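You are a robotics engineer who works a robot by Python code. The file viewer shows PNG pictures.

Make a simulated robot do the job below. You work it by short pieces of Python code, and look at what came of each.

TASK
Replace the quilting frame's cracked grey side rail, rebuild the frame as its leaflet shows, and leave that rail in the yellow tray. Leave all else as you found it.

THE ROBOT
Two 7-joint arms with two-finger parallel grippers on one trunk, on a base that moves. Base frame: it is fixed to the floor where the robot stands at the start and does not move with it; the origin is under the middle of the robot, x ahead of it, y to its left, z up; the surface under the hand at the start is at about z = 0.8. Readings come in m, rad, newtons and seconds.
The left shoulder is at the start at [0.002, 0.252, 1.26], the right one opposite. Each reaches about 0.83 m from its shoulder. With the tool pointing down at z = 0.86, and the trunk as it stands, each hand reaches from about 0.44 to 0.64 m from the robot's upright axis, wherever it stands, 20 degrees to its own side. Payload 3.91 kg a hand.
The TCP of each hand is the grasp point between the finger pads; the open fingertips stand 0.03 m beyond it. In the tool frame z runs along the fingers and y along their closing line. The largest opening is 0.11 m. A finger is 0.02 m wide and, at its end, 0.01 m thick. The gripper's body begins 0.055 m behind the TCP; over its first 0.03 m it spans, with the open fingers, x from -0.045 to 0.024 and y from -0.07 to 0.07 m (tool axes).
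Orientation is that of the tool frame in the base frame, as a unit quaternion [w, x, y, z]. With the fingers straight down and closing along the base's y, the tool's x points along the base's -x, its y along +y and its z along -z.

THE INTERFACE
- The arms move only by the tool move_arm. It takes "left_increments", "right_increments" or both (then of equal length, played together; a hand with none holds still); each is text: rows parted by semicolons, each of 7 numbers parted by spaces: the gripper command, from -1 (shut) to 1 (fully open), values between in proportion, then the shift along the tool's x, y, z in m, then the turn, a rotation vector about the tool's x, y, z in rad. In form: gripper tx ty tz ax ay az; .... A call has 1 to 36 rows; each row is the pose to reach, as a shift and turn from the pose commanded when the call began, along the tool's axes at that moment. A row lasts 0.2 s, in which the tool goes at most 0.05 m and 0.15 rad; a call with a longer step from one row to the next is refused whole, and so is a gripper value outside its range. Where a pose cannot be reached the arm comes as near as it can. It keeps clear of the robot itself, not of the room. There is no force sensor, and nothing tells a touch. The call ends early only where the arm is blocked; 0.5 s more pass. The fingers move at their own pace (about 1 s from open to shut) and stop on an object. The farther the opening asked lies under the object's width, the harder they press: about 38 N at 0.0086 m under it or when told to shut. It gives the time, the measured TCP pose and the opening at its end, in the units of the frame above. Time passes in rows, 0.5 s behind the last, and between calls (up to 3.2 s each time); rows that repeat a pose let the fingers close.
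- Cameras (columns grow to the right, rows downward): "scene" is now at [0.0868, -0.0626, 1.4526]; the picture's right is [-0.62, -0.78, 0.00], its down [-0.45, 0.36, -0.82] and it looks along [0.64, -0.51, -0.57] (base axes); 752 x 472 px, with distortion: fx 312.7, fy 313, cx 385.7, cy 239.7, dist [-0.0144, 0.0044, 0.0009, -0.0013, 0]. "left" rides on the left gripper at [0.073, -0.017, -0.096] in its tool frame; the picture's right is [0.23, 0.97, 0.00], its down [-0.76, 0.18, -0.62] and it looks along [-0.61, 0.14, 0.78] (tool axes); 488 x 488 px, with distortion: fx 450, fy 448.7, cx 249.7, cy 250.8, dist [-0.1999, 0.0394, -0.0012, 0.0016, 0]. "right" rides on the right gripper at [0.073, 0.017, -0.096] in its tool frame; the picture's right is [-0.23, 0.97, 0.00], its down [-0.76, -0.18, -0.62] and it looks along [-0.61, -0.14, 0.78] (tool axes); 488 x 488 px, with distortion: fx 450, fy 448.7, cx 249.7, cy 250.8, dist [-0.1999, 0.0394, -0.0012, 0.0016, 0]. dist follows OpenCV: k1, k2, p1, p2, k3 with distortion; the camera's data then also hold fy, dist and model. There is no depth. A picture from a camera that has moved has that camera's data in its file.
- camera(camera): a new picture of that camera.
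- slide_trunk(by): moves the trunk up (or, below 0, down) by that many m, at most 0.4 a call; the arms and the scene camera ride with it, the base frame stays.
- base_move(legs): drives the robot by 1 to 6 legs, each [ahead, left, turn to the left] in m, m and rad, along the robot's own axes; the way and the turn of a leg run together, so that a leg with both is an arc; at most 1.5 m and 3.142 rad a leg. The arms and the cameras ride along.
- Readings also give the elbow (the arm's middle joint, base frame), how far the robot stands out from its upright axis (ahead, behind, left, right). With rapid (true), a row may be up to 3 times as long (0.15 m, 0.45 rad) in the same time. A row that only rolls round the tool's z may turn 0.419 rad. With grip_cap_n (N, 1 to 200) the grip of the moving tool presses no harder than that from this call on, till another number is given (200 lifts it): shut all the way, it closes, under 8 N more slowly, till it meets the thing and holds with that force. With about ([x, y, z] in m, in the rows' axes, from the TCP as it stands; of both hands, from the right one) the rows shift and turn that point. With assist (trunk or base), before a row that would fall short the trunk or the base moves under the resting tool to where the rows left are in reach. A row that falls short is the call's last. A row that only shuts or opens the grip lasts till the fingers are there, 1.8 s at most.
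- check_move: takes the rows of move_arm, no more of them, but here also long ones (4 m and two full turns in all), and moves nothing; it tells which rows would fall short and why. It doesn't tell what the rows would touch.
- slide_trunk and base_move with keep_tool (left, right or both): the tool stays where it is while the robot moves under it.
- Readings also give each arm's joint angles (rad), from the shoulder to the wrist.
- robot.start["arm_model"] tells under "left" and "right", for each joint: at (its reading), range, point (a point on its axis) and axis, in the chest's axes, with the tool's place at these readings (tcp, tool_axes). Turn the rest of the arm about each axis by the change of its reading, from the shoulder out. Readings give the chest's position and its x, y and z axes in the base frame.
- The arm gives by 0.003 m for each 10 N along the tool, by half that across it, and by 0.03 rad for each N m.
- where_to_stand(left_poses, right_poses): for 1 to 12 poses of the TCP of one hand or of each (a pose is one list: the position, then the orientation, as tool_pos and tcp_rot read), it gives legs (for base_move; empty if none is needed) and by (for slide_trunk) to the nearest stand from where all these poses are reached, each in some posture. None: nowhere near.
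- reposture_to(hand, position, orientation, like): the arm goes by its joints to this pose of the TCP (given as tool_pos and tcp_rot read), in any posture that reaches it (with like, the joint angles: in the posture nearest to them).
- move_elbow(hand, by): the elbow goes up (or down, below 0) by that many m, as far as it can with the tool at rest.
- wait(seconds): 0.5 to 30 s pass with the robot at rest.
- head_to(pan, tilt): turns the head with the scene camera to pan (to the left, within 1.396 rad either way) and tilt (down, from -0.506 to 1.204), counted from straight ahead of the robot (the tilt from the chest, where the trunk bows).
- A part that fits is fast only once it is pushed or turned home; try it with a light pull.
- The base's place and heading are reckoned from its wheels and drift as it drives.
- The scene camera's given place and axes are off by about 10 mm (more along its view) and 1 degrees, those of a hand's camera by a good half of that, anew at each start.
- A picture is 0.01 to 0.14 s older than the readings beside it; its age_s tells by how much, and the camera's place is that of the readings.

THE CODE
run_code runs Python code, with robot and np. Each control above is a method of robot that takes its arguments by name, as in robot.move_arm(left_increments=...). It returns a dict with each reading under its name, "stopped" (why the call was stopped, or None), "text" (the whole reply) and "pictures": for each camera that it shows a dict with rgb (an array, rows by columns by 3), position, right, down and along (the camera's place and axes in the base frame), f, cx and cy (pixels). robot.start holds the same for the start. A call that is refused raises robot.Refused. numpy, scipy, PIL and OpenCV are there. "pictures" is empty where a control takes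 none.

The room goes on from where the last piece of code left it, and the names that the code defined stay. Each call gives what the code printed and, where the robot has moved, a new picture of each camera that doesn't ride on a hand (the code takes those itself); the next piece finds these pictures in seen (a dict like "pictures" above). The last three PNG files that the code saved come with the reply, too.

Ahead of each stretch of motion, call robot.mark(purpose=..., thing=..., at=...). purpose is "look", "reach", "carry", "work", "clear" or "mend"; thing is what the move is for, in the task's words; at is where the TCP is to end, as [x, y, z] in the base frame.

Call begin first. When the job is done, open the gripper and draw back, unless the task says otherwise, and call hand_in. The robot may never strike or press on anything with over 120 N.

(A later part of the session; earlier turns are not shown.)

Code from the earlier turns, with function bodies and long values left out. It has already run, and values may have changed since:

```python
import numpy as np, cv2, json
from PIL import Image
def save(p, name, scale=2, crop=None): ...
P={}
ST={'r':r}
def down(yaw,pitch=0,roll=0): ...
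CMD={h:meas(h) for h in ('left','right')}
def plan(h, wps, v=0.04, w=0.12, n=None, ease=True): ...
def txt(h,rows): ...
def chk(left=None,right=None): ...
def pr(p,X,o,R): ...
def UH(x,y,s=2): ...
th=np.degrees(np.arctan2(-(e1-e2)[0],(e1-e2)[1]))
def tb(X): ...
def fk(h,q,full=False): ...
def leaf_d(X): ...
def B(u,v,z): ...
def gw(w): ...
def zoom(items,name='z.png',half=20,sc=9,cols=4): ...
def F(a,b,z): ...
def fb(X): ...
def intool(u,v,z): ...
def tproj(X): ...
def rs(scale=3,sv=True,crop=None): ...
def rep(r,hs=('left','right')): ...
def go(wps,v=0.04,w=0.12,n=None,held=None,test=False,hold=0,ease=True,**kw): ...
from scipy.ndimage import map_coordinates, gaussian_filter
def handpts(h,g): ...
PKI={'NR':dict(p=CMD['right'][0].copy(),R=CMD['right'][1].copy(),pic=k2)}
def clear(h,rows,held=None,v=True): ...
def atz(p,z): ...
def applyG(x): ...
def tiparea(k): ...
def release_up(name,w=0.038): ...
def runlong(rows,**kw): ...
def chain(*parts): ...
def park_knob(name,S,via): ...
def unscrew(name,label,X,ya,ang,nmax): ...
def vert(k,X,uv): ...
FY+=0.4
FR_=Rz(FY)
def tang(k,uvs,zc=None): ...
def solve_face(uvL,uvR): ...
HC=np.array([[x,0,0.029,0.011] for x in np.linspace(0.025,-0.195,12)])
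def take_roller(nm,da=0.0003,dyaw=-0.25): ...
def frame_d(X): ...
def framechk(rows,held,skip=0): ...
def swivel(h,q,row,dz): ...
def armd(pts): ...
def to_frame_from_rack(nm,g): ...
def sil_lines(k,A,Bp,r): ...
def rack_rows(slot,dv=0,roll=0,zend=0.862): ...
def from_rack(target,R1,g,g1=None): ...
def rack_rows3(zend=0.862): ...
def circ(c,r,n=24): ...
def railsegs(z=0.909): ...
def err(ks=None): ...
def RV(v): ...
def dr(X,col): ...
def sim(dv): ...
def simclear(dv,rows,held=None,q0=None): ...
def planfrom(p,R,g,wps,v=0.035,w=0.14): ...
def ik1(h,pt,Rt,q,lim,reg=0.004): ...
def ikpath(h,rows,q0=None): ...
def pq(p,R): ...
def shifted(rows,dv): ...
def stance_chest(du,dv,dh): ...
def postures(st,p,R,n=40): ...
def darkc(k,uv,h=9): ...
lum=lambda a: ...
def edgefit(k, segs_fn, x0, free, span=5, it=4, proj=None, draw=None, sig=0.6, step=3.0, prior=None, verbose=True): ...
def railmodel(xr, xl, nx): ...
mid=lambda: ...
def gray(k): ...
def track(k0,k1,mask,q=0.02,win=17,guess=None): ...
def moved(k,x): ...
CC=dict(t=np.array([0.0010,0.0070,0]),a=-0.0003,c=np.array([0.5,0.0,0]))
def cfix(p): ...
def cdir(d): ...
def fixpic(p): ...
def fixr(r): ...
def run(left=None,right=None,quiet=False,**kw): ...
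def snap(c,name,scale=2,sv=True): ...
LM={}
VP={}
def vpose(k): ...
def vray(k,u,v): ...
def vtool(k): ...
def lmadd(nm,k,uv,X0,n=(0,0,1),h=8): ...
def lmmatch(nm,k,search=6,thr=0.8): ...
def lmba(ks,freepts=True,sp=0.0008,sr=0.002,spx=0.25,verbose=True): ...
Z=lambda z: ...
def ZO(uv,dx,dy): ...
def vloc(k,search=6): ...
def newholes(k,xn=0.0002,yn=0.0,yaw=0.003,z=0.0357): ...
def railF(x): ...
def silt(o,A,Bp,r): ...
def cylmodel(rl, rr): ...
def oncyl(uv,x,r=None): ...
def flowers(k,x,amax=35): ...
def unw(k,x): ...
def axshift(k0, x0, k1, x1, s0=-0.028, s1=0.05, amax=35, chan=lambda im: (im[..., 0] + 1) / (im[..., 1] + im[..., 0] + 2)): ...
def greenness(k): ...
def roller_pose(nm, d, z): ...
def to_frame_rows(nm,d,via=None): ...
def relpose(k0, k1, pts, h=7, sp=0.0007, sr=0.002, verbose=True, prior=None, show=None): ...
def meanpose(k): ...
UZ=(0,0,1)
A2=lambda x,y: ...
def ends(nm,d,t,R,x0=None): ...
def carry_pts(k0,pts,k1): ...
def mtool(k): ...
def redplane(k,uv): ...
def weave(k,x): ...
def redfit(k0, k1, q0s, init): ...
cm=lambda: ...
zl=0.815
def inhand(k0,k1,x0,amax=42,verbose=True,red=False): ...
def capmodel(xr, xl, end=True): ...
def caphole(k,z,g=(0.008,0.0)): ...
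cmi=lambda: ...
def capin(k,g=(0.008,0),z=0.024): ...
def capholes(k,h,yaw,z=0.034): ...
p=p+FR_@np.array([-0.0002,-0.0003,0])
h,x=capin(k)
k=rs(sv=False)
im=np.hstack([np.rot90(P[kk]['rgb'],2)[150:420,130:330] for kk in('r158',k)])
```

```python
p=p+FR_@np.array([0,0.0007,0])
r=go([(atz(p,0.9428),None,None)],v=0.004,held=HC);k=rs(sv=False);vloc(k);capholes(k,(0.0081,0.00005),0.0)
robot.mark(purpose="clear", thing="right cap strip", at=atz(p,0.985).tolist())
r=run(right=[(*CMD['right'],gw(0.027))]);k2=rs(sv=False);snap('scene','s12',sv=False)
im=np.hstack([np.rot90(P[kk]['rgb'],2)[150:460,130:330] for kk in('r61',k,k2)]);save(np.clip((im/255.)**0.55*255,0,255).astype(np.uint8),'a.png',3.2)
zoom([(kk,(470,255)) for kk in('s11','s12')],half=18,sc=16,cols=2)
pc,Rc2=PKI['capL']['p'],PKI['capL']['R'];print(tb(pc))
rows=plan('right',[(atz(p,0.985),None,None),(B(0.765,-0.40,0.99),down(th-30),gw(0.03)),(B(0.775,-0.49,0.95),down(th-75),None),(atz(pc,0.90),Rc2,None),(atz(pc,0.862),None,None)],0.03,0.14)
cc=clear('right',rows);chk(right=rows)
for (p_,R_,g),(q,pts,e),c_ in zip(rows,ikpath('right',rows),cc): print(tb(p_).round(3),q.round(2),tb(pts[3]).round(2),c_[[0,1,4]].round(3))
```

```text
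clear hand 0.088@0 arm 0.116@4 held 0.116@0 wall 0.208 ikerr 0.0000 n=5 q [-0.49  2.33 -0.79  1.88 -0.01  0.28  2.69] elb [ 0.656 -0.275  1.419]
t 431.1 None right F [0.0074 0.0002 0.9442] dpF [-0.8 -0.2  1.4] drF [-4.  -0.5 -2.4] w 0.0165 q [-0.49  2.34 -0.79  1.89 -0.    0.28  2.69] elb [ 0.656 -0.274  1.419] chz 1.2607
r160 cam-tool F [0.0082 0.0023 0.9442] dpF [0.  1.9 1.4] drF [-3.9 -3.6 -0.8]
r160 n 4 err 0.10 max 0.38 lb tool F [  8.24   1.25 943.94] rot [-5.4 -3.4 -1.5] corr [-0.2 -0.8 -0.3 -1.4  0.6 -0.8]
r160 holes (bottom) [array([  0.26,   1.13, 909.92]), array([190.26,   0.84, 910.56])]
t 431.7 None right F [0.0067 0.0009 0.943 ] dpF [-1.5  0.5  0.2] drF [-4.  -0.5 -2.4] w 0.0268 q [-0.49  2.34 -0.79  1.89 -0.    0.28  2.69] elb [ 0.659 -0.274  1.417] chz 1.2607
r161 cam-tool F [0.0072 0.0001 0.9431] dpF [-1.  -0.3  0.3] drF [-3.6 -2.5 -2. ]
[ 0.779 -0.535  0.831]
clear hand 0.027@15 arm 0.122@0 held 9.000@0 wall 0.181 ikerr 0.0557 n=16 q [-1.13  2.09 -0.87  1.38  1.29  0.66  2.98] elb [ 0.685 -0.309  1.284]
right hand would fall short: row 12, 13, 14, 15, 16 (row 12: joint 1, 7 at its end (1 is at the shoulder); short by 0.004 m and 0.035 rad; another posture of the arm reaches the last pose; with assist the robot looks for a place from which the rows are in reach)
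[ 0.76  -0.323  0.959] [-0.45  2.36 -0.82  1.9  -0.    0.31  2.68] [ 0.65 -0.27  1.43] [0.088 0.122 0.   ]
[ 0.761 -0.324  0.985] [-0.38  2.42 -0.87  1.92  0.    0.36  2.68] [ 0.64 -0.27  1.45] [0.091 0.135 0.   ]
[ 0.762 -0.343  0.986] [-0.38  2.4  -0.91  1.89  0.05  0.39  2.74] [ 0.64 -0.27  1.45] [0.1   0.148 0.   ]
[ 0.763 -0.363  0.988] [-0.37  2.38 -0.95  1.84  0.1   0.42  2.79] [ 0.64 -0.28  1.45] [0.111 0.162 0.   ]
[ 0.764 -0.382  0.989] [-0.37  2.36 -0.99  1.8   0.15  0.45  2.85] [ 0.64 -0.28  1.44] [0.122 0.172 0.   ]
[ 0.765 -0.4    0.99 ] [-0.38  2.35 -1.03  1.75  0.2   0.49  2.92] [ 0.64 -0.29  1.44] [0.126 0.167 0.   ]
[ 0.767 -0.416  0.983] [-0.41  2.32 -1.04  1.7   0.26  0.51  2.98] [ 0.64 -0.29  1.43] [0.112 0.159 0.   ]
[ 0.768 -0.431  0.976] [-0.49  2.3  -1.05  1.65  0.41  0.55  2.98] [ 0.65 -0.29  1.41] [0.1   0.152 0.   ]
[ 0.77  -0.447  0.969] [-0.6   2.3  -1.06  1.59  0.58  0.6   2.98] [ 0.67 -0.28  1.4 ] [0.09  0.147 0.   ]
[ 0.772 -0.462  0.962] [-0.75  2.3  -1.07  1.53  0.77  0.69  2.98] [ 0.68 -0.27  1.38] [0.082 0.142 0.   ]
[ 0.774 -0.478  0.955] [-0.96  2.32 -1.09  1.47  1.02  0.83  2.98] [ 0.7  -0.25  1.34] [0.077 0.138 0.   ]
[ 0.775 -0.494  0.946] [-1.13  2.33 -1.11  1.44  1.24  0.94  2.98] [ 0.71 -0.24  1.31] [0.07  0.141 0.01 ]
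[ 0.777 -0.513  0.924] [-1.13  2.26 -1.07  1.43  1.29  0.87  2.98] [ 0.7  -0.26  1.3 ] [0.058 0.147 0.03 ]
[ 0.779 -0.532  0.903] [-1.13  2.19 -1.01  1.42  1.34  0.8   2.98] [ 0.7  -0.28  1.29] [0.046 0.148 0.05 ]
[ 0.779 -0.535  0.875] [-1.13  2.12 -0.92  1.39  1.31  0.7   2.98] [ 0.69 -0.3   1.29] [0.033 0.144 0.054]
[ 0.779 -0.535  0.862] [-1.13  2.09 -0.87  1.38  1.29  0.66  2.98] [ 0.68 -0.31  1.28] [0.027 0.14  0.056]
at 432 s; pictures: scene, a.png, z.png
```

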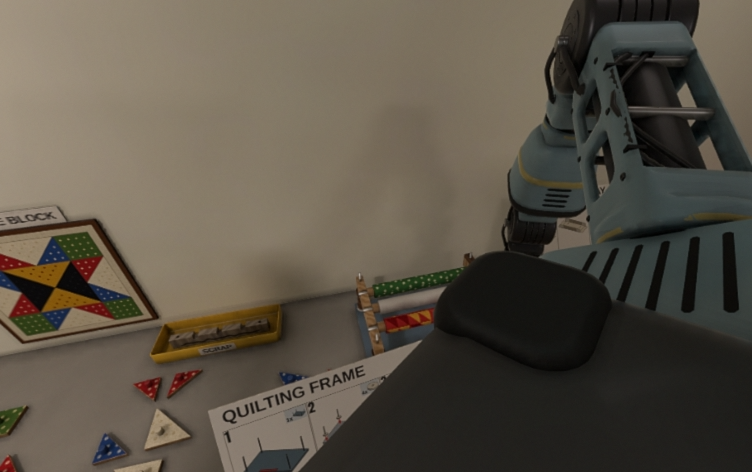

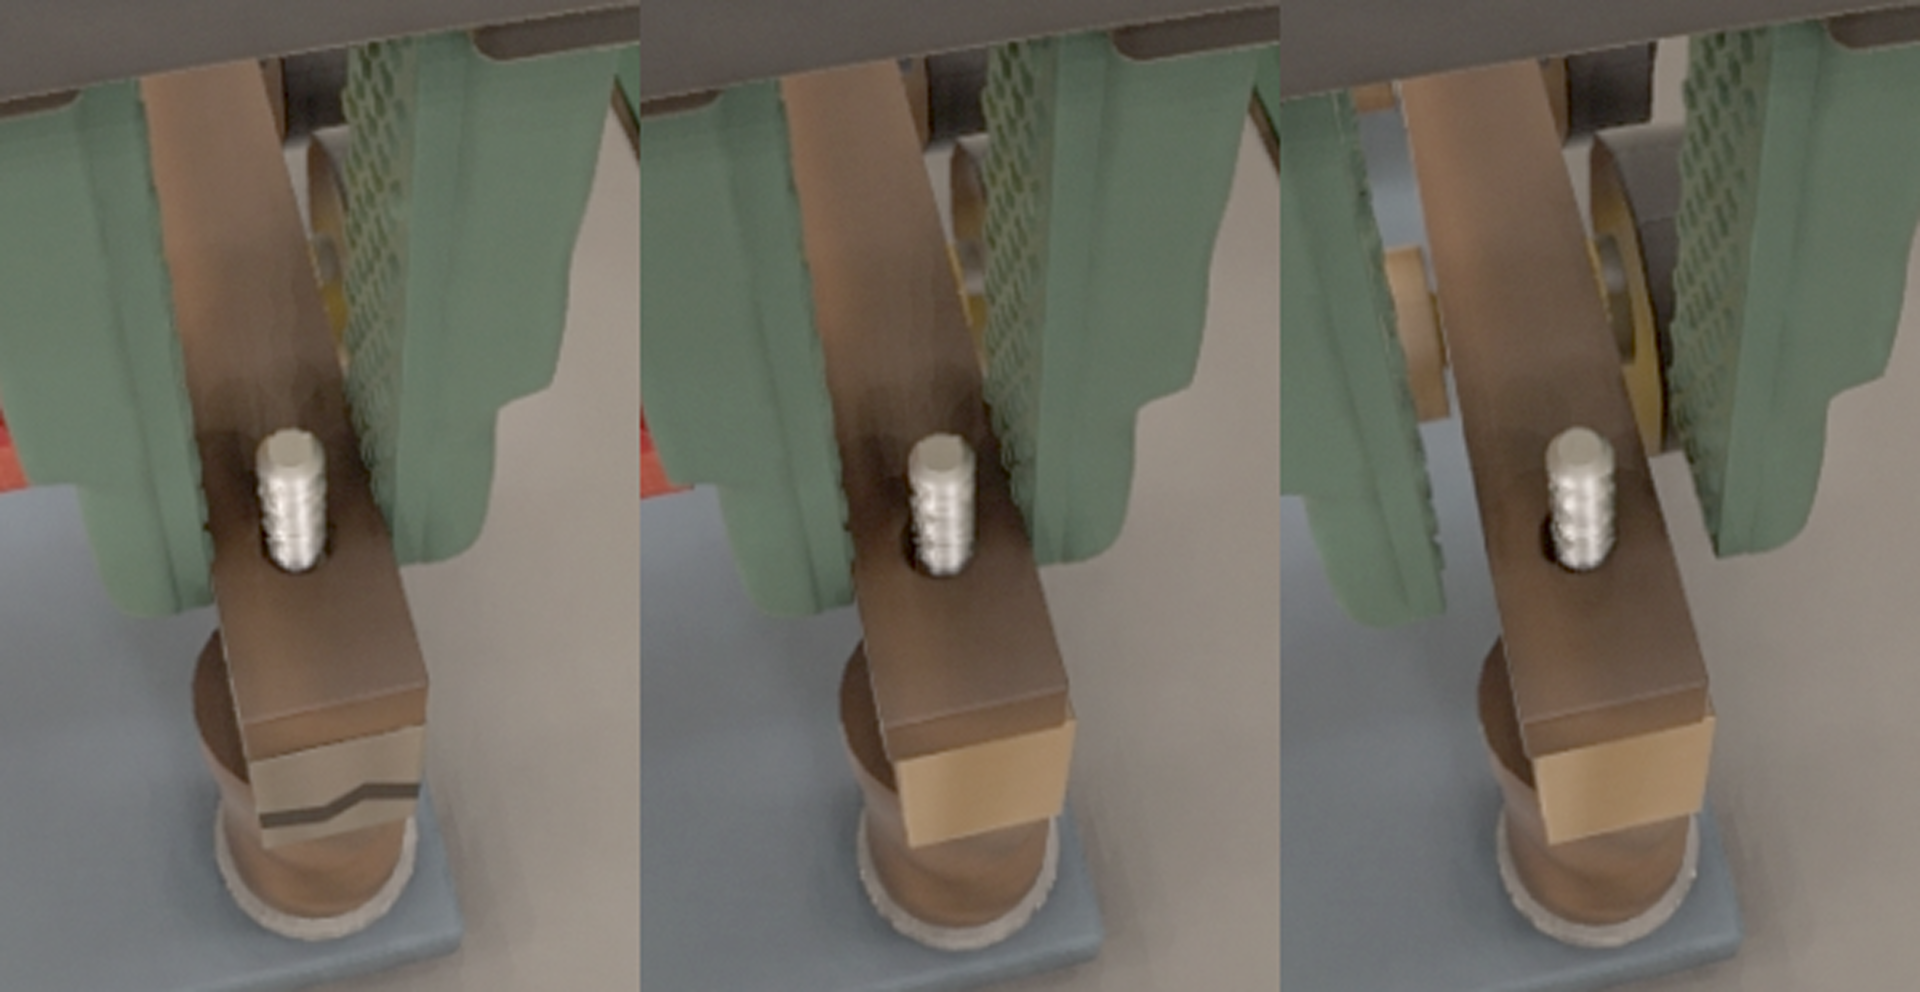

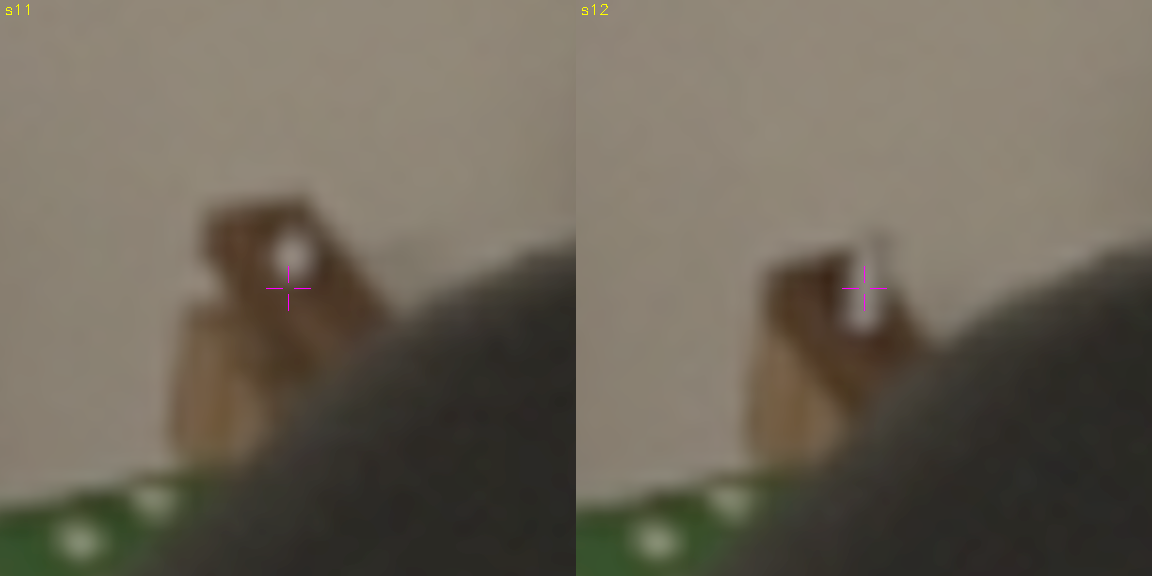

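```python
print(P['r73']['rd']['right_joint angles'],P['r71']['rd']['right_joint angles'])
def fkw(q):
    r=ST['r'];cp=np.array(r['chest position']);cR=np.array(r['chest axes']).T;t,Rr,pts,ax=fk('right',q,True);u,s,vt=np.linalg.svd(Rr);return cp+cR@t,cR@u@vt,(cR@pts.T).T+cp
up=plan('right',[(atz(CMD['right'][0],0.995),None,gw(0.03))],0.025,0.1);qa=ikpath('right',up)[-1][0]
pe=atz(pc+B(-0.004,0.003,0),0.925);qb=ikpath('right',[(pe,Rc2,0)],P['r71']['rd']['right_joint angles'])[-1][0];print(qa.round(2),qb.round(2))
S=handpts('right',gw(0.03))
for f in np.linspace(0,1,11):
    t,R_,pts=fkw(qa+f*(qb-qa));X=t+S[:,:3]@R_.T;print(round(f,1),tb(t).round(3),'tilt %.0f'%np.degrees(np.arccos(-R_[2,2])),'leaf %.3f'%(leaf_d(X)-S[:,3]).min(),'frame %.3f'%(frame_d(X)-S[:,3]).min(),'low %.3f'%(X[:,2]-S[:,3]).min(),tb(pts[3]).round(2))
```

```text
[0.539, 1.604, -1.627, 0.991, 2.56, -0.696, 1.084] [0.543, 1.923, -1.456, 1.258, 2.396, -0.836, 1.216]
[-0.36  2.44 -0.88  1.93  0.    0.38  2.68] [ 0.55  1.85 -1.5   1.22  2.42 -0.78  1.21]
code175:9: RuntimeWarning: invalid value encountered in arccos
  t,R_,pts=fkw(qa+f*(qb-qa));X=t+S[:,:3]@R_.T;print(round(f,1),tb(t).round(3),'tilt %.0f'%np.degrees(np.arccos(-R_[2,2])),'leaf %.3f'%(leaf_d(X)-S[:,3]).min(),'frame %.3f'%(frame_d(X)-S[:,3]).min(),'low %.3f'%(X[:,2]-S[:,3]).min(),tb(pts[3]).round(2))
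0.0 [ 0.76  -0.323  0.995] tilt nan leaf 0.092 frame 0.026 low 0.961 [ 0.63 -0.26  1.46]
0.1 [ 0.808 -0.35   1.008] tilt 13 leaf 0.112 frame 0.040 low 0.973 [ 0.62 -0.29  1.46]
0.2 [ 0.845 -0.391  1.023] tilt 23 leaf 0.069 frame 0.059 low 0.989 [ 0.61 -0.32  1.45]
0.3 [ 0.865 -0.44   1.035] tilt 31 leaf 0.041 frame 0.098 low 1.002 [ 0.6  -0.34  1.44]
0.4 [ 0.869 -0.491  1.041] tilt 36 leaf 0.031 frame 0.131 low 1.008 [ 0.59 -0.36  1.43]
0.5 [ 0.858 -0.535  1.036] tilt 38 leaf 0.037 frame 0.136 low 1.004 [ 0.58 -0.38  1.41]
0.6 [ 0.838 -0.568  1.021] tilt 35 leaf 0.047 frame 0.139 low 0.989 [ 0.57 -0.4   1.4 ]
0.7 [ 0.814 -0.584  0.999] tilt 30 leaf 0.058 frame 0.139 low 0.965 [ 0.57 -0.41  1.38]
0.8 [ 0.793 -0.582  0.972] tilt 22 leaf 0.065 frame 0.133 low 0.938 [ 0.56 -0.42  1.36]
0.9 [ 0.779 -0.564  0.946] tilt 12 leaf 0.066 frame 0.124 low 0.912 [ 0.56 -0.43  1.34]
1.0 [ 0.775 -0.532  0.925] tilt nan leaf 0.060 frame 0.114 low 0.891 [ 0.56 -0.43  1.32]
at 432 s; pictures: none, as the robot has not moved
```

```python
p=CMD['right'][0];cand={}
for um,vm,zm in((0.70,-0.45,0.96),(0.67,-0.44,0.96),(0.64,-0.44,0.96),(0.61,-0.43,0.96),(0.58,-0.43,0.96)):
    rows=plan('right',[(atz(p,0.98),None,None),(B((0.76+um)/2-0.015,-0.355,0.985),down(th-5),gw(0.03)),(B(um,vm,zm),down(th-25),None),(B((0.775+um)/2-0.01,-0.515,0.935),down(th-60),None),(B(0.765,-0.533,0.91),Rc2,None),(atz(pc,0.885),None,None),(atz(pc,0.862),None,None)],0.028,0.14)
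    cand[um]=rows;print(um);cc=clear('right',rows);print(robot.check_move(right_increments=txt('right',rows))['text'][:110]);print(np.array([q[4:] for q,_,_ in ikpath('right',rows)])[::2].round(1).T)
```

```text
0.7
clear hand 0.027@17 arm 0.122@0 held 9.000@0 wall 0.181 ikerr 0.0557 n=18 q [-1.13  2.09 -0.87  1.38  1.29  0.66  2.98] elb [ 0.685 -0.309  1.284]
right hand would fall short: row 15, 16, 17, 18 (row 15: joint 1, 7 at its end (1 is at the shoulder); short b
[[-0.   0.   0.   0.1  0.2  0.4  0.9  1.3  1.3]
 [ 0.3  0.3  0.3  0.4  0.4  0.5  0.7  0.9  0.7]
 [ 2.7  2.7  2.7  2.7  2.8  3.   3.   3.   3. ]]
0.67
clear hand 0.027@18 arm 0.121@0 held 9.000@0 wall 0.181 ikerr 0.0557 n=19 q [-1.13  2.09 -0.87  1.38  1.29  0.66  2.98] elb [ 0.685 -0.309  1.284]
right hand would fall short: row 16, 17, 18, 19 (row 16: joint 1, 7 at its end (1 is at the shoulder); short b
[[-0.   0.   0.   0.1  0.2  0.3  0.6  1.2  1.3  1.3]
 [ 0.3  0.3  0.3  0.3  0.3  0.4  0.6  0.9  0.8  0.7]
 [ 2.7  2.7  2.6  2.7  2.8  2.9  3.   3.   3.   3. ]]
0.64
clear hand 0.027@18 arm 0.121@3 held 9.000@0 wall 0.181 ikerr 0.0557 n=19 q [-1.13  2.09 -0.87  1.38  1.29  0.66  2.98] elb [ 0.685 -0.309  1.284]
right hand would fall short: row 16, 17, 18, 19 (row 16: joint 1, 7 at its end (1 is at the shoulder); short b
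[[-0.   0.   0.   0.1  0.1  0.2  0.5  1.2  1.3  1.3]
 [ 0.3  0.3  0.2  0.2  0.3  0.4  0.5  0.9  0.8  0.7]
 [ 2.7  2.7  2.6  2.6  2.7  2.9  3.   3.   3.   3. ]]
0.61
clear hand 0.027@19 arm 0.117@4 held 9.000@0 wall 0.181 ikerr 0.0557 n=20 q [-1.13  2.09 -0.87  1.38  1.29  0.66  2.98] elb [ 0.685 -0.309  1.284]
right hand would fall short: row 17, 18, 19, 20 (row 17: joint 1, 7 at its end (1 is at the shoulder); short b
[[-0.   0.  -0.   0.   0.1  0.2  0.3  0.8  1.3  1.3]
 [ 0.3  0.3  0.2  0.2  0.2  0.3  0.4  0.6  0.9  0.7]
 [ 2.7  2.7  2.6  2.6  2.6  2.8  3.   3.   3.   3. ]]
0.58
clear hand 0.027@20 arm 0.114@4 held 9.000@0 wall 0.181 ikerr 0.0557 n=21 q [-1.13  2.09 -0.87  1.38  1.29  0.66  2.98] elb [ 0.685 -0.309  1.284]
right hand would fall short: row 18, 19, 20, 21 (row 18: joint 1, 7 at its end (1 is at the shoulder); short b
[[-0.  -0.  -0.  -0.   0.   0.1  0.2  0.4  1.1  1.3  1.3]
 [ 0.3  0.3  0.2  0.1  0.1  0.2  0.3  0.5  0.8  0.8  0.7]
 [ 2.7  2.7  2.6  2.6  2.6  2.7  2.9  3.   3.   3.   3. ]]
at 432 s; pictures: scene
```

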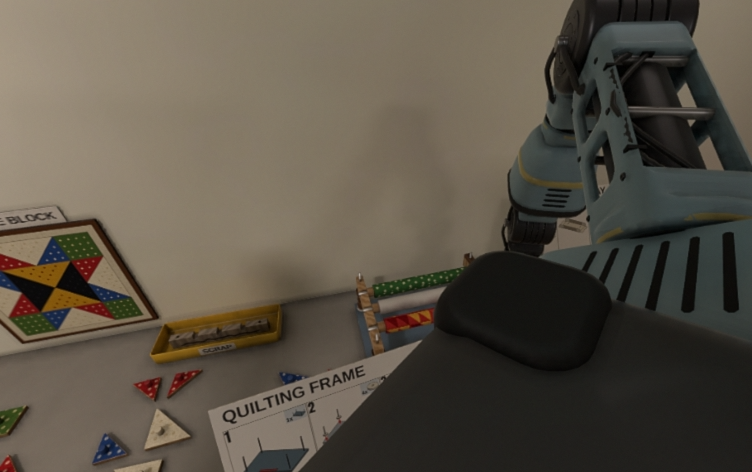

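```python
for (ua,va,za),(ub,vb,zb) in[((0.73,-0.35,1.01),(0.72,-0.52,0.95)),((0.70,-0.37,1.01),(0.72,-0.52,0.95)),((0.68,-0.38,1.0),(0.73,-0.52,0.95))]:
    up=plan('right',[(atz(CMD['right'][0],0.98),None,gw(0.03)),(B(ua,va,za),None,None)],0.025,0.1);qa=ikpath('right',up)[-1][0]
    pe=B(ub,vb,zb);qb=ikpath('right',[(pe,Rc2,0)],[0.3,2.1,-1.4,1.5,2.55,-0.6,1.05])[-1][0];print(qa.round(2),qb.round(2));o=[]
    for f in np.linspace(0,1,11):
        t,R_,pts=fkw(qa+f*(qb-qa));X=t+S[:,:3]@R_.T;o.append([*tb(t),np.degrees(np.arccos(min(1,-R_[2,2]))),(leaf_d(X)-S[:,3]).min(),(frame_d(X)-S[:,3]).min()])
    print(np.array(o).T.round(3))
```

```text
[-0.23  2.45 -1.02  2.   -0.02  0.37  2.6 ] [ 0.34  2.04 -1.5   1.51  2.64 -0.6   1.08]
[[ 0.73   0.765  0.792  0.808  0.811  0.802  0.785  0.763  0.742  0.726  0.72 ]
 [-0.35  -0.369 -0.399 -0.436 -0.475 -0.51  -0.537 -0.552 -0.553 -0.542 -0.52 ]
 [ 1.01   1.014  1.021  1.026  1.028  1.024  1.015  1.     0.983  0.965  0.95 ]
 [ 0.    10.066 18.497 24.851 28.776 30.049 28.615 24.594 18.25   9.926  0.   ]
 [ 0.113  0.122  0.111  0.087  0.078  0.082  0.092  0.105  0.116  0.122  0.12 ]
 [ 0.041  0.046  0.057  0.085  0.119  0.13   0.131  0.13   0.128  0.126  0.124]]
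[-0.15  2.43 -1.14  2.05 -0.05  0.33  2.54] [ 0.34  2.04 -1.5   1.51  2.64 -0.6   1.08]
[[ 0.7    0.735  0.763  0.78   0.785  0.779  0.765  0.748  0.732  0.721  0.72 ]
 [-0.37  -0.388 -0.416 -0.451 -0.486 -0.518 -0.541 -0.553 -0.553 -0.541 -0.52 ]
 [ 1.01   1.011  1.015  1.018  1.019  1.015  1.007  0.994  0.978  0.963  0.95 ]
 [ 0.     9.46  17.396 23.406 27.165 28.456 27.206 23.492 17.521  9.58   0.   ]
 [ 0.115  0.134  0.132  0.105  0.097  0.098  0.105  0.115  0.122  0.125  0.12 ]
 [ 0.05   0.043  0.06   0.089  0.123  0.128  0.128  0.128  0.126  0.124  0.124]]
[-0.11  2.4  -1.2   2.09 -0.06  0.29  2.5 ] [ 0.32  2.02 -1.47  1.47  2.63 -0.62  1.1 ]
[[ 0.68   0.717  0.746  0.764  0.771  0.768  0.758  0.745  0.733  0.727  0.73 ]
 [-0.38  -0.399 -0.427 -0.46  -0.494 -0.523 -0.545 -0.555 -0.553 -0.541 -0.52 ]
 [ 1.     1.     1.003  1.006  1.007  1.004  0.997  0.986  0.973  0.96   0.95 ]
 [ 0.     9.053 16.714 22.582 26.329 27.717 26.638 23.125 17.34   9.532  0.   ]
 [ 0.117  0.141  0.137  0.112  0.103  0.103  0.108  0.115  0.119  0.119  0.111]
 [ 0.056  0.037  0.058  0.09   0.125  0.123  0.123  0.123  0.122  0.122  0.124]]
at 432 s; pictures: none, as the robot has not moved
```

```python
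p=CMD['right'][0]
r=go([(atz(p,0.98),None,None),(B(0.705,-0.368,1.01),None,gw(0.03))],v=0.028)
robot.mark(purpose="reach", thing="left cap strip", at=pc.tolist())
pe=B(0.73,-0.522,0.95);off=FR_@np.array([-0.0008,0.0003,0]);Q=RV([0,0,-CC['a']]);po=Q@(pe+off-CC['t']-CC['c'])+CC['c'];v_=pq(po,Q@Rc2)
r=fixr(robot.reposture_to(hand='right',position=v_[:3],orientation=v_[3:],like=[0.34,2.03,-1.5,1.49,2.62,-0.62,1.1]));ST['r']=r;CMD['right']=(pe,Rc2.copy());rep(r,['right']);print(r['text'][:200])
assert not r['stopped'] and r['right_joint angles'][4]>1.5
r=go([(atz(pc+B(-0.004,0,0),0.905),None,gw(0.03)),(atz(pc,0.862),None,None)],v=0.025);k=rs(2)
```

```text
clear hand 0.088@0 arm 0.120@0 held 9.000@0 wall 0.208 ikerr 0.0000 n=6 q [-0.16  2.43 -1.12  2.04 -0.04  0.34  2.55] elb [ 0.595 -0.296  1.479]
t 433.5 None right F [-0.0483 -0.0439  1.0106] dpF [-0.  -0.4  0.6] drF [-2.  -0.3 -0.4] w 0.0298 q [-0.18  2.43 -1.11  2.04 -0.06  0.34  2.57] elb [ 0.594 -0.297  1.483] chz 1.2634
t 438.0 None right F [-0.0283 -0.1987  0.9498] dpF [-1.4 -0.7 -0.2] drF [1.2 1.6 2.3] w 0.0298 q [ 0.37  2.01 -1.49  1.47  2.59 -0.64  1.12] elb [ 0.553 -0.418  1.372] chz 1.2621
t: 438.0
left_tool_pos: [0.6177, 0.3262, 1.2212]
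left_tcp_rot: [-0.001, 0.042, 0.999, -0.001]
left_width: 0.1097
left_joint angles: [1.936, 0.644, -1.464, 1.581, -1.37, 1.819, -2.601]
left_elbow: [0.3
clear hand 0.027@5 arm 0.090@5 held 9.000@0 wall 0.181 ikerr 0.0000 n=6 q [ 0.35  1.68 -1.42  1.06  2.55 -0.72  1.11] elb [ 0.589 -0.421  1.267]
t 439.5 None right F [ 0.0212 -0.2113  0.8606] dpF [-0.6  0.9 -1.4] drF [1.2 1.6 2.3] w 0.0298 q [ 0.44  1.68 -1.5   1.06  2.54 -0.72  1.11] elb [ 0.585 -0.421  1.264] chz 1.261
r162 cam-tool F [ 0.0202 -0.2124  0.861 ] dpF [-1.6 -0.2 -1. ] drF [-0.5  2.3  3.2]
at 440 s; pictures: scene, r162.png
```

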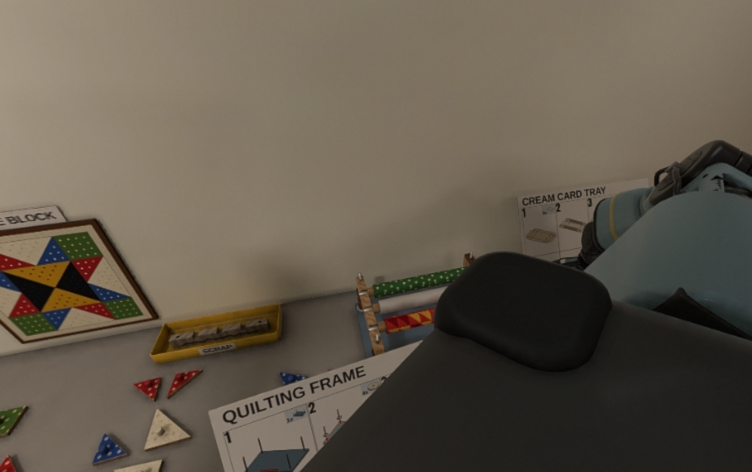

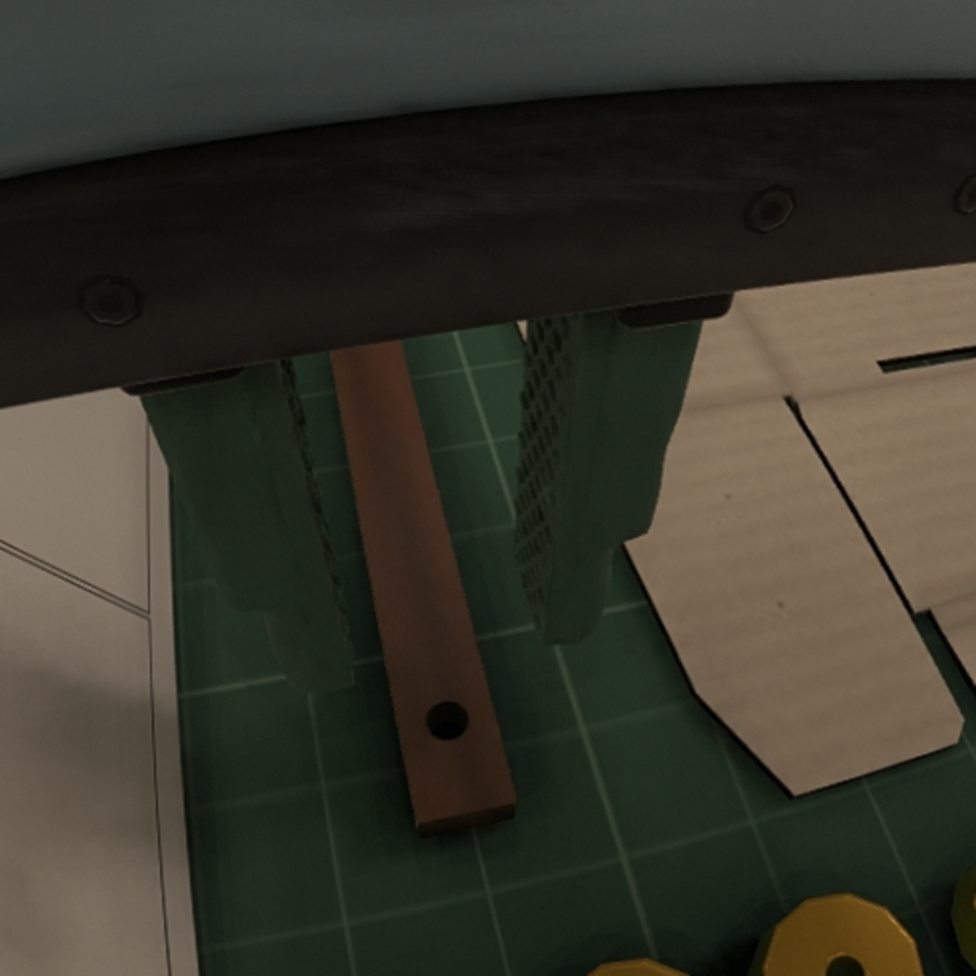

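```python
zz=0.0526;h,e=caphole('r162',zz,intool(*UH(447,720),zz)[:2]);print(h*1e3,e)
x=edgefit('r162',capmodel([(-0.095,0.016)],[(-0.095,0.016)]),[h[0],h[1],zz,0,0,0.0092],[1,3])
p,R=CMD['right'];p=atz(p+R@np.array([h[0]-0.0103,x[1],0]),0.8325);R=R@RV([0,0,x[3]])
r=go([(p,R,gw(0.028))],v=0.011);k=rs(sv=False);h,e=caphole(k,0.0235,intool(*UH(446,650),0.0235)[:2]);print(h*1e3,e)
x=edgefit(k,capmodel([(-0.066,0.016)],[(-0.06,0.016)]),[h[0],h[1],0.0235,0,0,0.0092],[1,3],draw='c.png')
assert abs(x[1])<0.002 and abs(h[0]-0.0103)<0.003
p=p+R@np.array([0,x[1],0]);r=run(right=[(p,R,-1)]*2);k0=rs(sv=False)
robot.mark(purpose="carry", thing="left cap strip", at=F(0.010,0.2993,0.943).tolist())
r=go([(p+[0,0,0.015],None,None)],v=0.004);k=rs(sv=False)
for kk in('r70','r71','r72',k0,k): capin(kk,(0.0103,0))
im=np.hstack([np.rot90(P[kk]['rgb'],2)[130:,60:400] for kk in(k0,k)]);save(np.clip((im/255.)**0.6*255,0,255).astype(np.uint8),'a.png',2.5)
print(HC.round(3))
```

```text
[9.6223 0.9433 3.9044] 0.058979386093333114
r162 fit [ 9.62  1.13 52.6   3.9   0.    9.2 ] rms 0.19 px sd [0.03 0.69]
clear hand 0.015@3 arm 0.075@3 held 9.000@0 wall 0.180 ikerr 0.0000 n=4 q [ 0.44  1.59 -1.51  0.95  2.58 -0.72  1.07] elb [ 0.593 -0.415  1.236]
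t 440.7 None right F [ 0.0207 -0.2118  0.8328] dpF [-2.1  1.1  0.3] drF [-0.3  2.8 -1. ] w 0.0277 q [ 0.44  1.6  -1.51  0.96  2.58 -0.72  1.08] elb [ 0.594 -0.415  1.236] chz 1.261
r163 cam-tool F [ 0.0219 -0.2122  0.8317] dpF [-0.9  0.7 -0.8] drF [0.9 2.9 0.3]
[10.7849 -0.4267  3.8722] 0.07070796099552318
r163 fit [10.78 -0.25 23.5  -5.99  0.    9.2 ] rms 0.13 px sd [0.02 0.83]
t 441.5 None right F [ 0.0207 -0.2119  0.8329] dpF [-2.   1.   0.4] drF [-0.3  2.8 -1. ] w 0.0165 q [ 0.44  1.6  -1.51  0.96  2.58 -0.72  1.08] elb [ 0.594 -0.415  1.236] chz 1.261
r164 cam-tool F [ 0.0219 -0.2123  0.8318] dpF [-0.7  0.6 -0.7] drF [0.7 2.7 0.5]
clear hand 0.029@0 arm 0.076@0 held 9.000@0 wall 0.180 ikerr 0.0000 n=5 q [ 0.44  1.63 -1.5   1.    2.56 -0.73  1.09] elb [ 0.59  -0.418  1.25 ]
t 442.8 None right F [ 0.0223 -0.2127  0.8468] dpF [-0.3  0.1 -0.7] drF [-0.3  2.8 -1. ] w 0.0165 q [ 0.44  1.64 -1.5   1.01  2.56 -0.72  1.1 ] elb [ 0.589 -0.416  1.252] chz 1.261
r165 cam-tool F [ 0.021  -0.2123  0.848 ] dpF [-1.6  0.6  0.5] drF [ 0.5  3.3 -1.8]
r70 hole [10.29  0.06  4.03] edge y 0.03 yaw -4.0
r71 hole [10.09 -0.05  4.06] edge y 0.15 yaw -1.5
r72 hole [ 9.91 -0.02  3.92] edge y 0.05 yaw 0.2
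r164 hole [10.92 -0.11  3.89] edge y 0.05 yaw -3.6
r165 hole [10.98 -0.12  3.93] edge y 0.06 yaw -2.7
[[ 0.025  0.     0.029  0.011]
 [ 0.005  0.     0.029  0.011]
 [-0.015  0.     0.029  0.011]
 [-0.035  0.     0.029  0.011]
 [-0.055  0.     0.029  0.011]
 [-0.075  0.     0.029  0.011]
 [-0.095  0.     0.029  0.011]
 [-0.115  0.     0.029  0.011]
 [-0.135  0.     0.029  0.011]
 [-0.155  0.     0.029  0.011]
 [-0.175  0.     0.029  0.011]
 [-0.195  0.     0.029  0.011]]
at 443 s; pictures: scene, c.png, a.png
```

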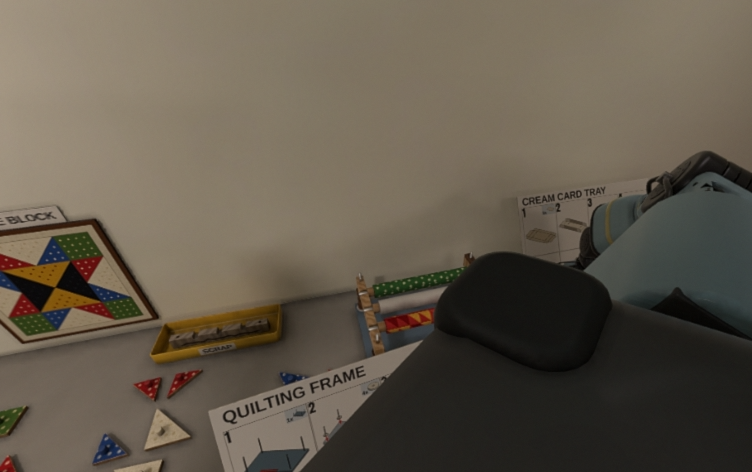

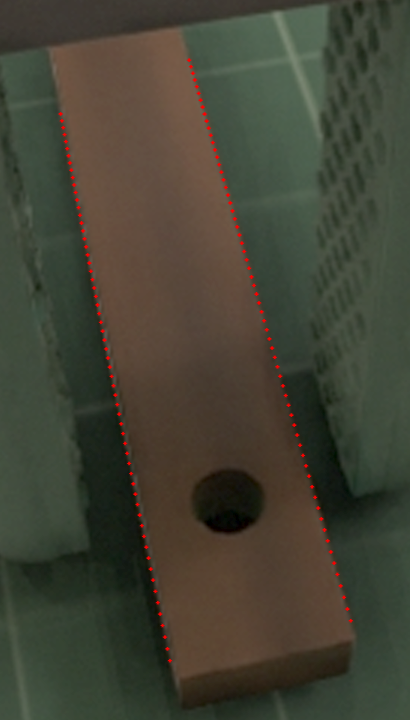

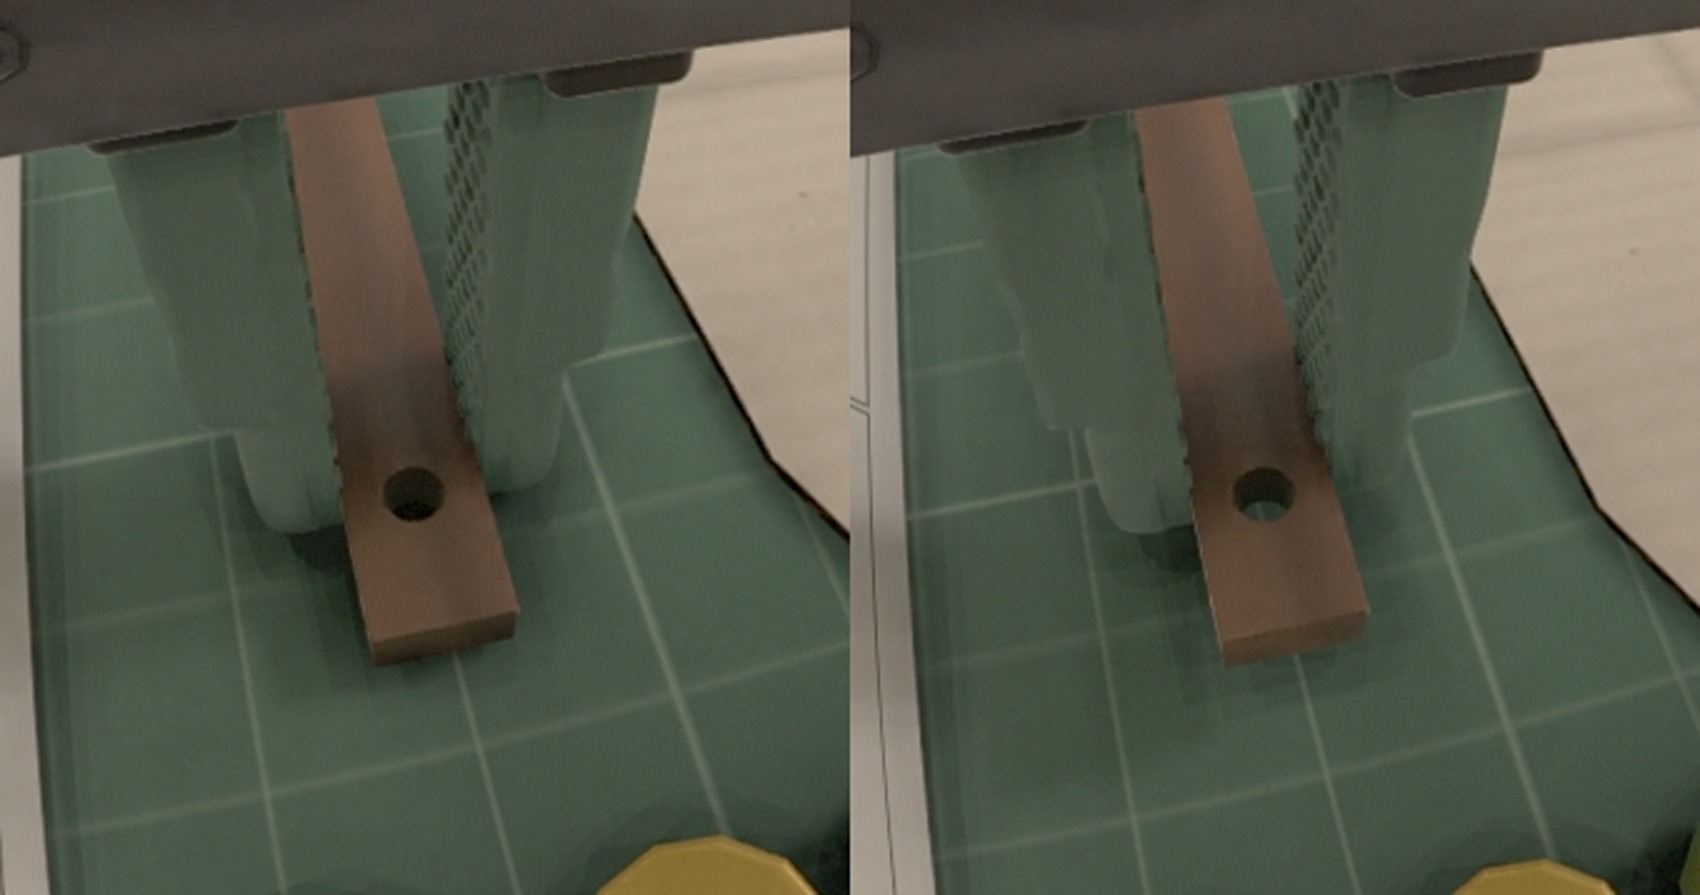

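```python
p,R=CMD['right']
wps=[(atz(p,0.90)+B(-0.005,0,0),None,None),(B(0.765,-0.48,0.985),None,None),(B(0.775,-0.36,0.995),down(th-85),None),(B(0.785,-0.24,0.995),down(th-55),None),(B(0.78,-0.12,0.995),down(th-15),None),(F(0.012,0.285,0.992),down(FY),None),(F(0.011,0.2993,0.986),None,None),(F(0.011,0.2993,0.977),None,None)]
rows=plan('right',wps,0.027,0.11);ext=planfrom(*rows[-1],[(atz(rows[-1][0],0.943),None,None)],0.02);cc=clear('right',rows+ext,HC);print(cc[:,:3].round(3).T);framechk(rows,HC);chk(right=rows)
assert cc[:,:4].min()>0.008
r=run(right=rows);k=rs(2);h,x=capin(k,(0.0109,0));snap('scene','s13',sv=False)
```

```text
clear hand 0.041@0 arm 0.089@29 held 0.022@14 wall 0.176 ikerr 0.0000 n=30 q [-0.81  2.42  0.2   1.97  1.81 -0.59  1.38] elb [ 0.698 -0.194  1.384]
[[0.041 0.055 0.069 0.081 0.093 0.106 0.109 0.109 0.113 0.122 0.134 0.132 0.12  0.112 0.108 0.102 0.097 0.091 0.085 0.08  0.076 0.072 0.066 0.058
  0.052 0.047 0.044 0.043 0.044 0.046]
 [0.09  0.104 0.118 0.13  0.142 0.155 0.159 0.159 0.161 0.166 0.17  0.156 0.145 0.135 0.129 0.125 0.122 0.121 0.122 0.123 0.124 0.125 0.123 0.12
  0.116 0.111 0.106 0.1   0.092 0.089]
 [0.046 0.06  0.073 0.086 0.098 0.111 0.112 0.108 0.104 0.099 0.094 0.073 0.054 0.034 0.022 0.044 0.075 0.109 0.145 0.153 0.153 0.153 0.151 0.147
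  0.144 0.145 0.15  0.155 0.163 0.167]]
frame [0.084 0.094 0.102 0.108 0.108 0.094 0.074 0.05  0.029 0.018 0.02  0.02  0.02  0.02  0.02  0.02  0.02  0.02  0.02  0.02  0.02  0.02  0.019 0.018
 0.017 0.012 0.001]
every row is in reach
t 448.8 None right F [0.0102 0.3003 0.9773] dpF [-0.8  1.   0.3] drF [ 4.2 -1.5 -4.3] w 0.0165 q [-0.74  2.33  0.26  2.    1.79 -0.73  1.38] elb [ 0.689 -0.225  1.391] chz 1.2619
r166 cam-tool F [0.0098 0.3    0.9757] dpF [-1.2  0.7 -1.3] drF [ 4.3  0.1 -3.7]
r166 hole [10.98  0.05  3.97] edge y 0.07 yaw -9.0
at 449 s; pictures: scene, r166.png
```

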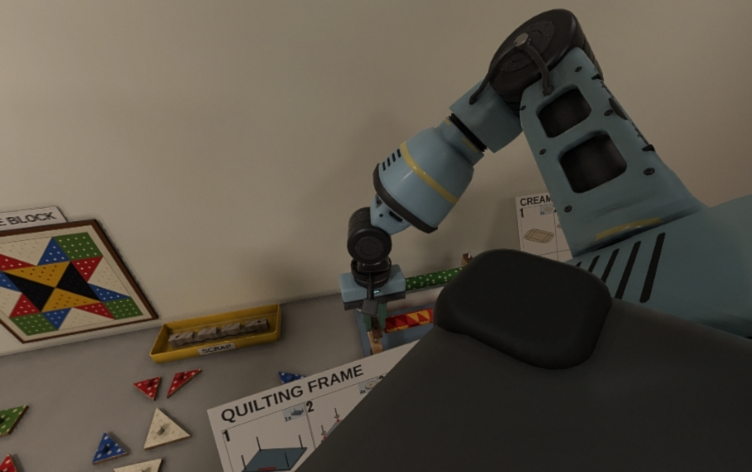

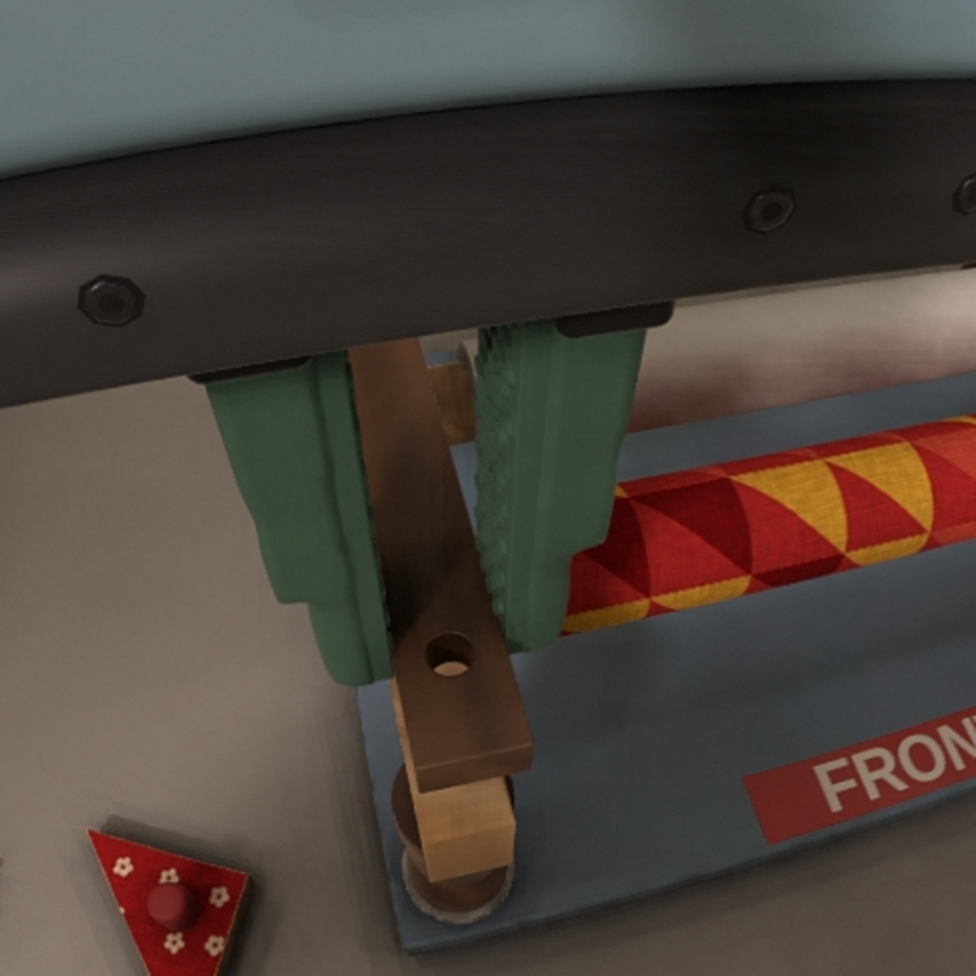

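```python
for kk in('r67','r68','r69','r70'): VP[kk]=meanpose(kk)
save(np.clip((np.rot90(P['r70']['rgb'],2)/255.)**0.7*255,0,255).astype(np.uint8),'b.png',2)
def strip(k,z=0.024):
    ss=np.arange(-0.062,0.032,0.0002);yy=np.arange(0.013,-0.013,-0.0001);S_,Y=np.meshgrid(ss,yy,indexing='ij');uv=tproj(np.stack([S_,Y,0*S_+z],-1).reshape(-1,3))
    im=np.stack([map_coordinates(P[k]['rgb'][...,c_].astype(float),[uv[:,1],uv[:,0]],order=3) for c_ in range(3)],-1).reshape(S_.shape+(3,));im=np.clip((np.clip(im,0,255)/255.)**0.55*255,0,255).astype(np.uint8)
    im[::6,40]=(0,255,255);im[::6,222]=(0,255,255);return im
save(np.hstack([strip(kk) for kk in('r68','r70','r72','r164','r165','r166')]),'a.png',1.3)
```

```text
at 449 s; pictures: b.png
```

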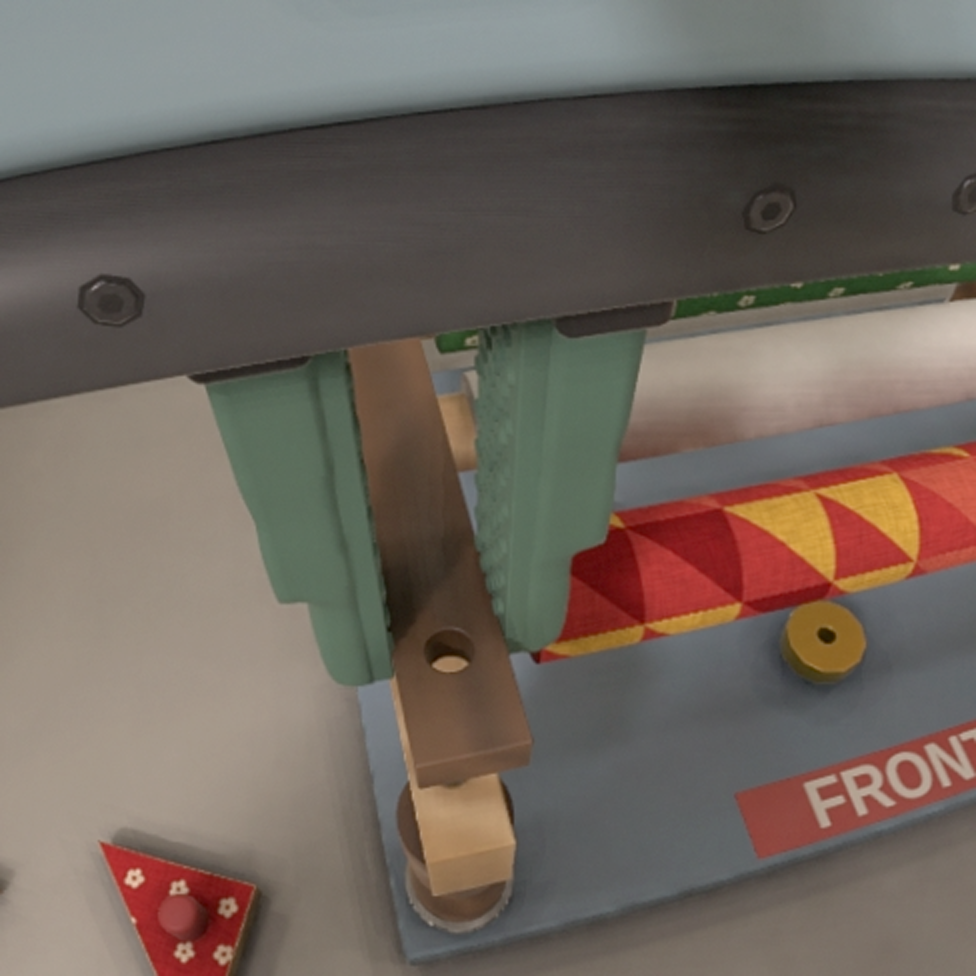

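```python
Image.fromarray(np.hstack([strip(kk) for kk in('r68','r70','r72','r164','r165','r166')])).resize((1872,1128),Image.BICUBIC).save('a2.png')
zt=0.8085;faceN=(F(-0.018,0.3,0.9),FR_[:,0])
ptsC=[(UH(*q),Z(z),UZ) for q,z in[((135,877),zt),((228,906),zt),((184,952),zt),((221,955),zt),((104,845),zt),((252,888),zt),((740,797),zl),((760,853),zl),((818,790),zl),((826,818),zl),((860,775),zl),((866,805),zl),((900,765),zl),((935,770),zl),((372,780),zl),((600,903),.812)]]+[(UH(433,891),*faceN),(UH(510,879),*faceN),(UH(428,856),*faceN),(UH(511,841),*faceN)]
for kk in('r69','r68','r67','r166'): relpose('r70',kk,ptsC,prior=meanpose(kk),h=6)
for kk in('r68','r69','r70'): capholes(kk,(0.0102,0.0),0.0)
capholes('r166',(0.01095,0.0),-0.002)
zoom([(kk,pr(P[kk],F(-0.0003,0.2993,0.937),*VP[kk])[0]) for kk in('r67','r68','r69')],half=16,sc=12,cols=3)
```

```text
r69 n 19 / 20 tool F [  9.5  298.37 948.92] rot [ 4.  -0.1 -0.7] corr [-0.8 -1.3 -0.9  1.6  0.9 -0.3] sd [0.3 0.2 0.1 0.8 1.2 0.4] res [ 0.08  0.1   0.11  0.11  0.08  0.11  0.07  0.1   0.05  0.05  0.04  0.04  0.04 -1.    0.24  0.3   0.28  0.21  0.4   0.48] fit [0.3 0.1 0.2 0.2 0.4 1.1 0.5 1.2 0.3 0.2 0.2 0.2 0.1 0.7 4.9 0.5 1.5 1.7 9.5]
r68 n 19 / 20 tool F [ 10.21 298.26 943.56] rot [ 3.8 -1.1 -0.3] corr [-0.2 -1.  -0.5  1.7 -0.1 -0.8] sd [0.3 0.2 0.1 0.8 1.1 0.4] res [ 0.07  0.12  0.1   0.1   0.11  0.14  0.1   0.1   0.05  0.06  0.05  0.04  0.04 -1.    0.17  0.41  0.27  0.19  0.51  0.47] fit [0.2 0.2 0.  0.3 0.4 0.3 0.6 1.  0.3 0.3 0.2 0.3 0.1 0.2 3.4 0.3 0.8 1.8 4.1]
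r67 n 18 / 20 tool F [ 19.42 299.41 985.26] rot [ 2.9 -0.6 -0.4] corr [ 0.2  0.3 -0.1  0.7  0.5 -0.4] sd [0.3 0.3 0.1 1.  1.2 0.4] res [ 0.04  0.08 -1.   -1.    0.05  0.13  0.08  0.08  0.04  0.03  0.06  0.04  0.04  0.04  0.17  0.27  0.22  0.35  0.4   0.41] fit [0.1 0.3 0.4 0.4 0.5 0.8 0.5 0.2 0.4 0.1 0.2 0.5 0.6 0.7 1.4 2.8 2.1 2.6]
r166 n 20 / 20 tool F [  9.54 297.78 976.56] rot [ 6.   3.5 -3.1] corr [-0.7 -2.5  0.4  2.7  3.6  0.9] sd [0.3 0.2 0.1 0.6 1.1 0.3] res [0.06 0.06 0.07 0.06 0.08 0.13 0.07 0.06 0.04 0.03 0.04 0.04 0.03 0.04 0.25 0.34 0.12 0.15 0.11 0.11] fit [0.3 0.2 0.4 0.3 0.6 0.4 0.6 0.2 0.2 0.4 0.1 0.2 0.3 0.1 1.  1.7 1.6 1.1 0.6 1.4]
r68 holes (bottom) [array([  0.04, 298.39, 909.55]), array([190.04, 298.34, 909.77])]
r69 holes (bottom) [array([ -0.7 , 298.52, 914.92]), array([189.3 , 298.37, 914.94])]
r70 holes (bottom) [array([ -0.23, 298.33, 953.88]), array([189.77, 298.32, 953.88])]
r166 holes (bottom) [array([ -1.53, 298.02, 942.6 ]), array([188.47, 297.82, 941.94])]
at 449 s; pictures: a2.png, z.png
```

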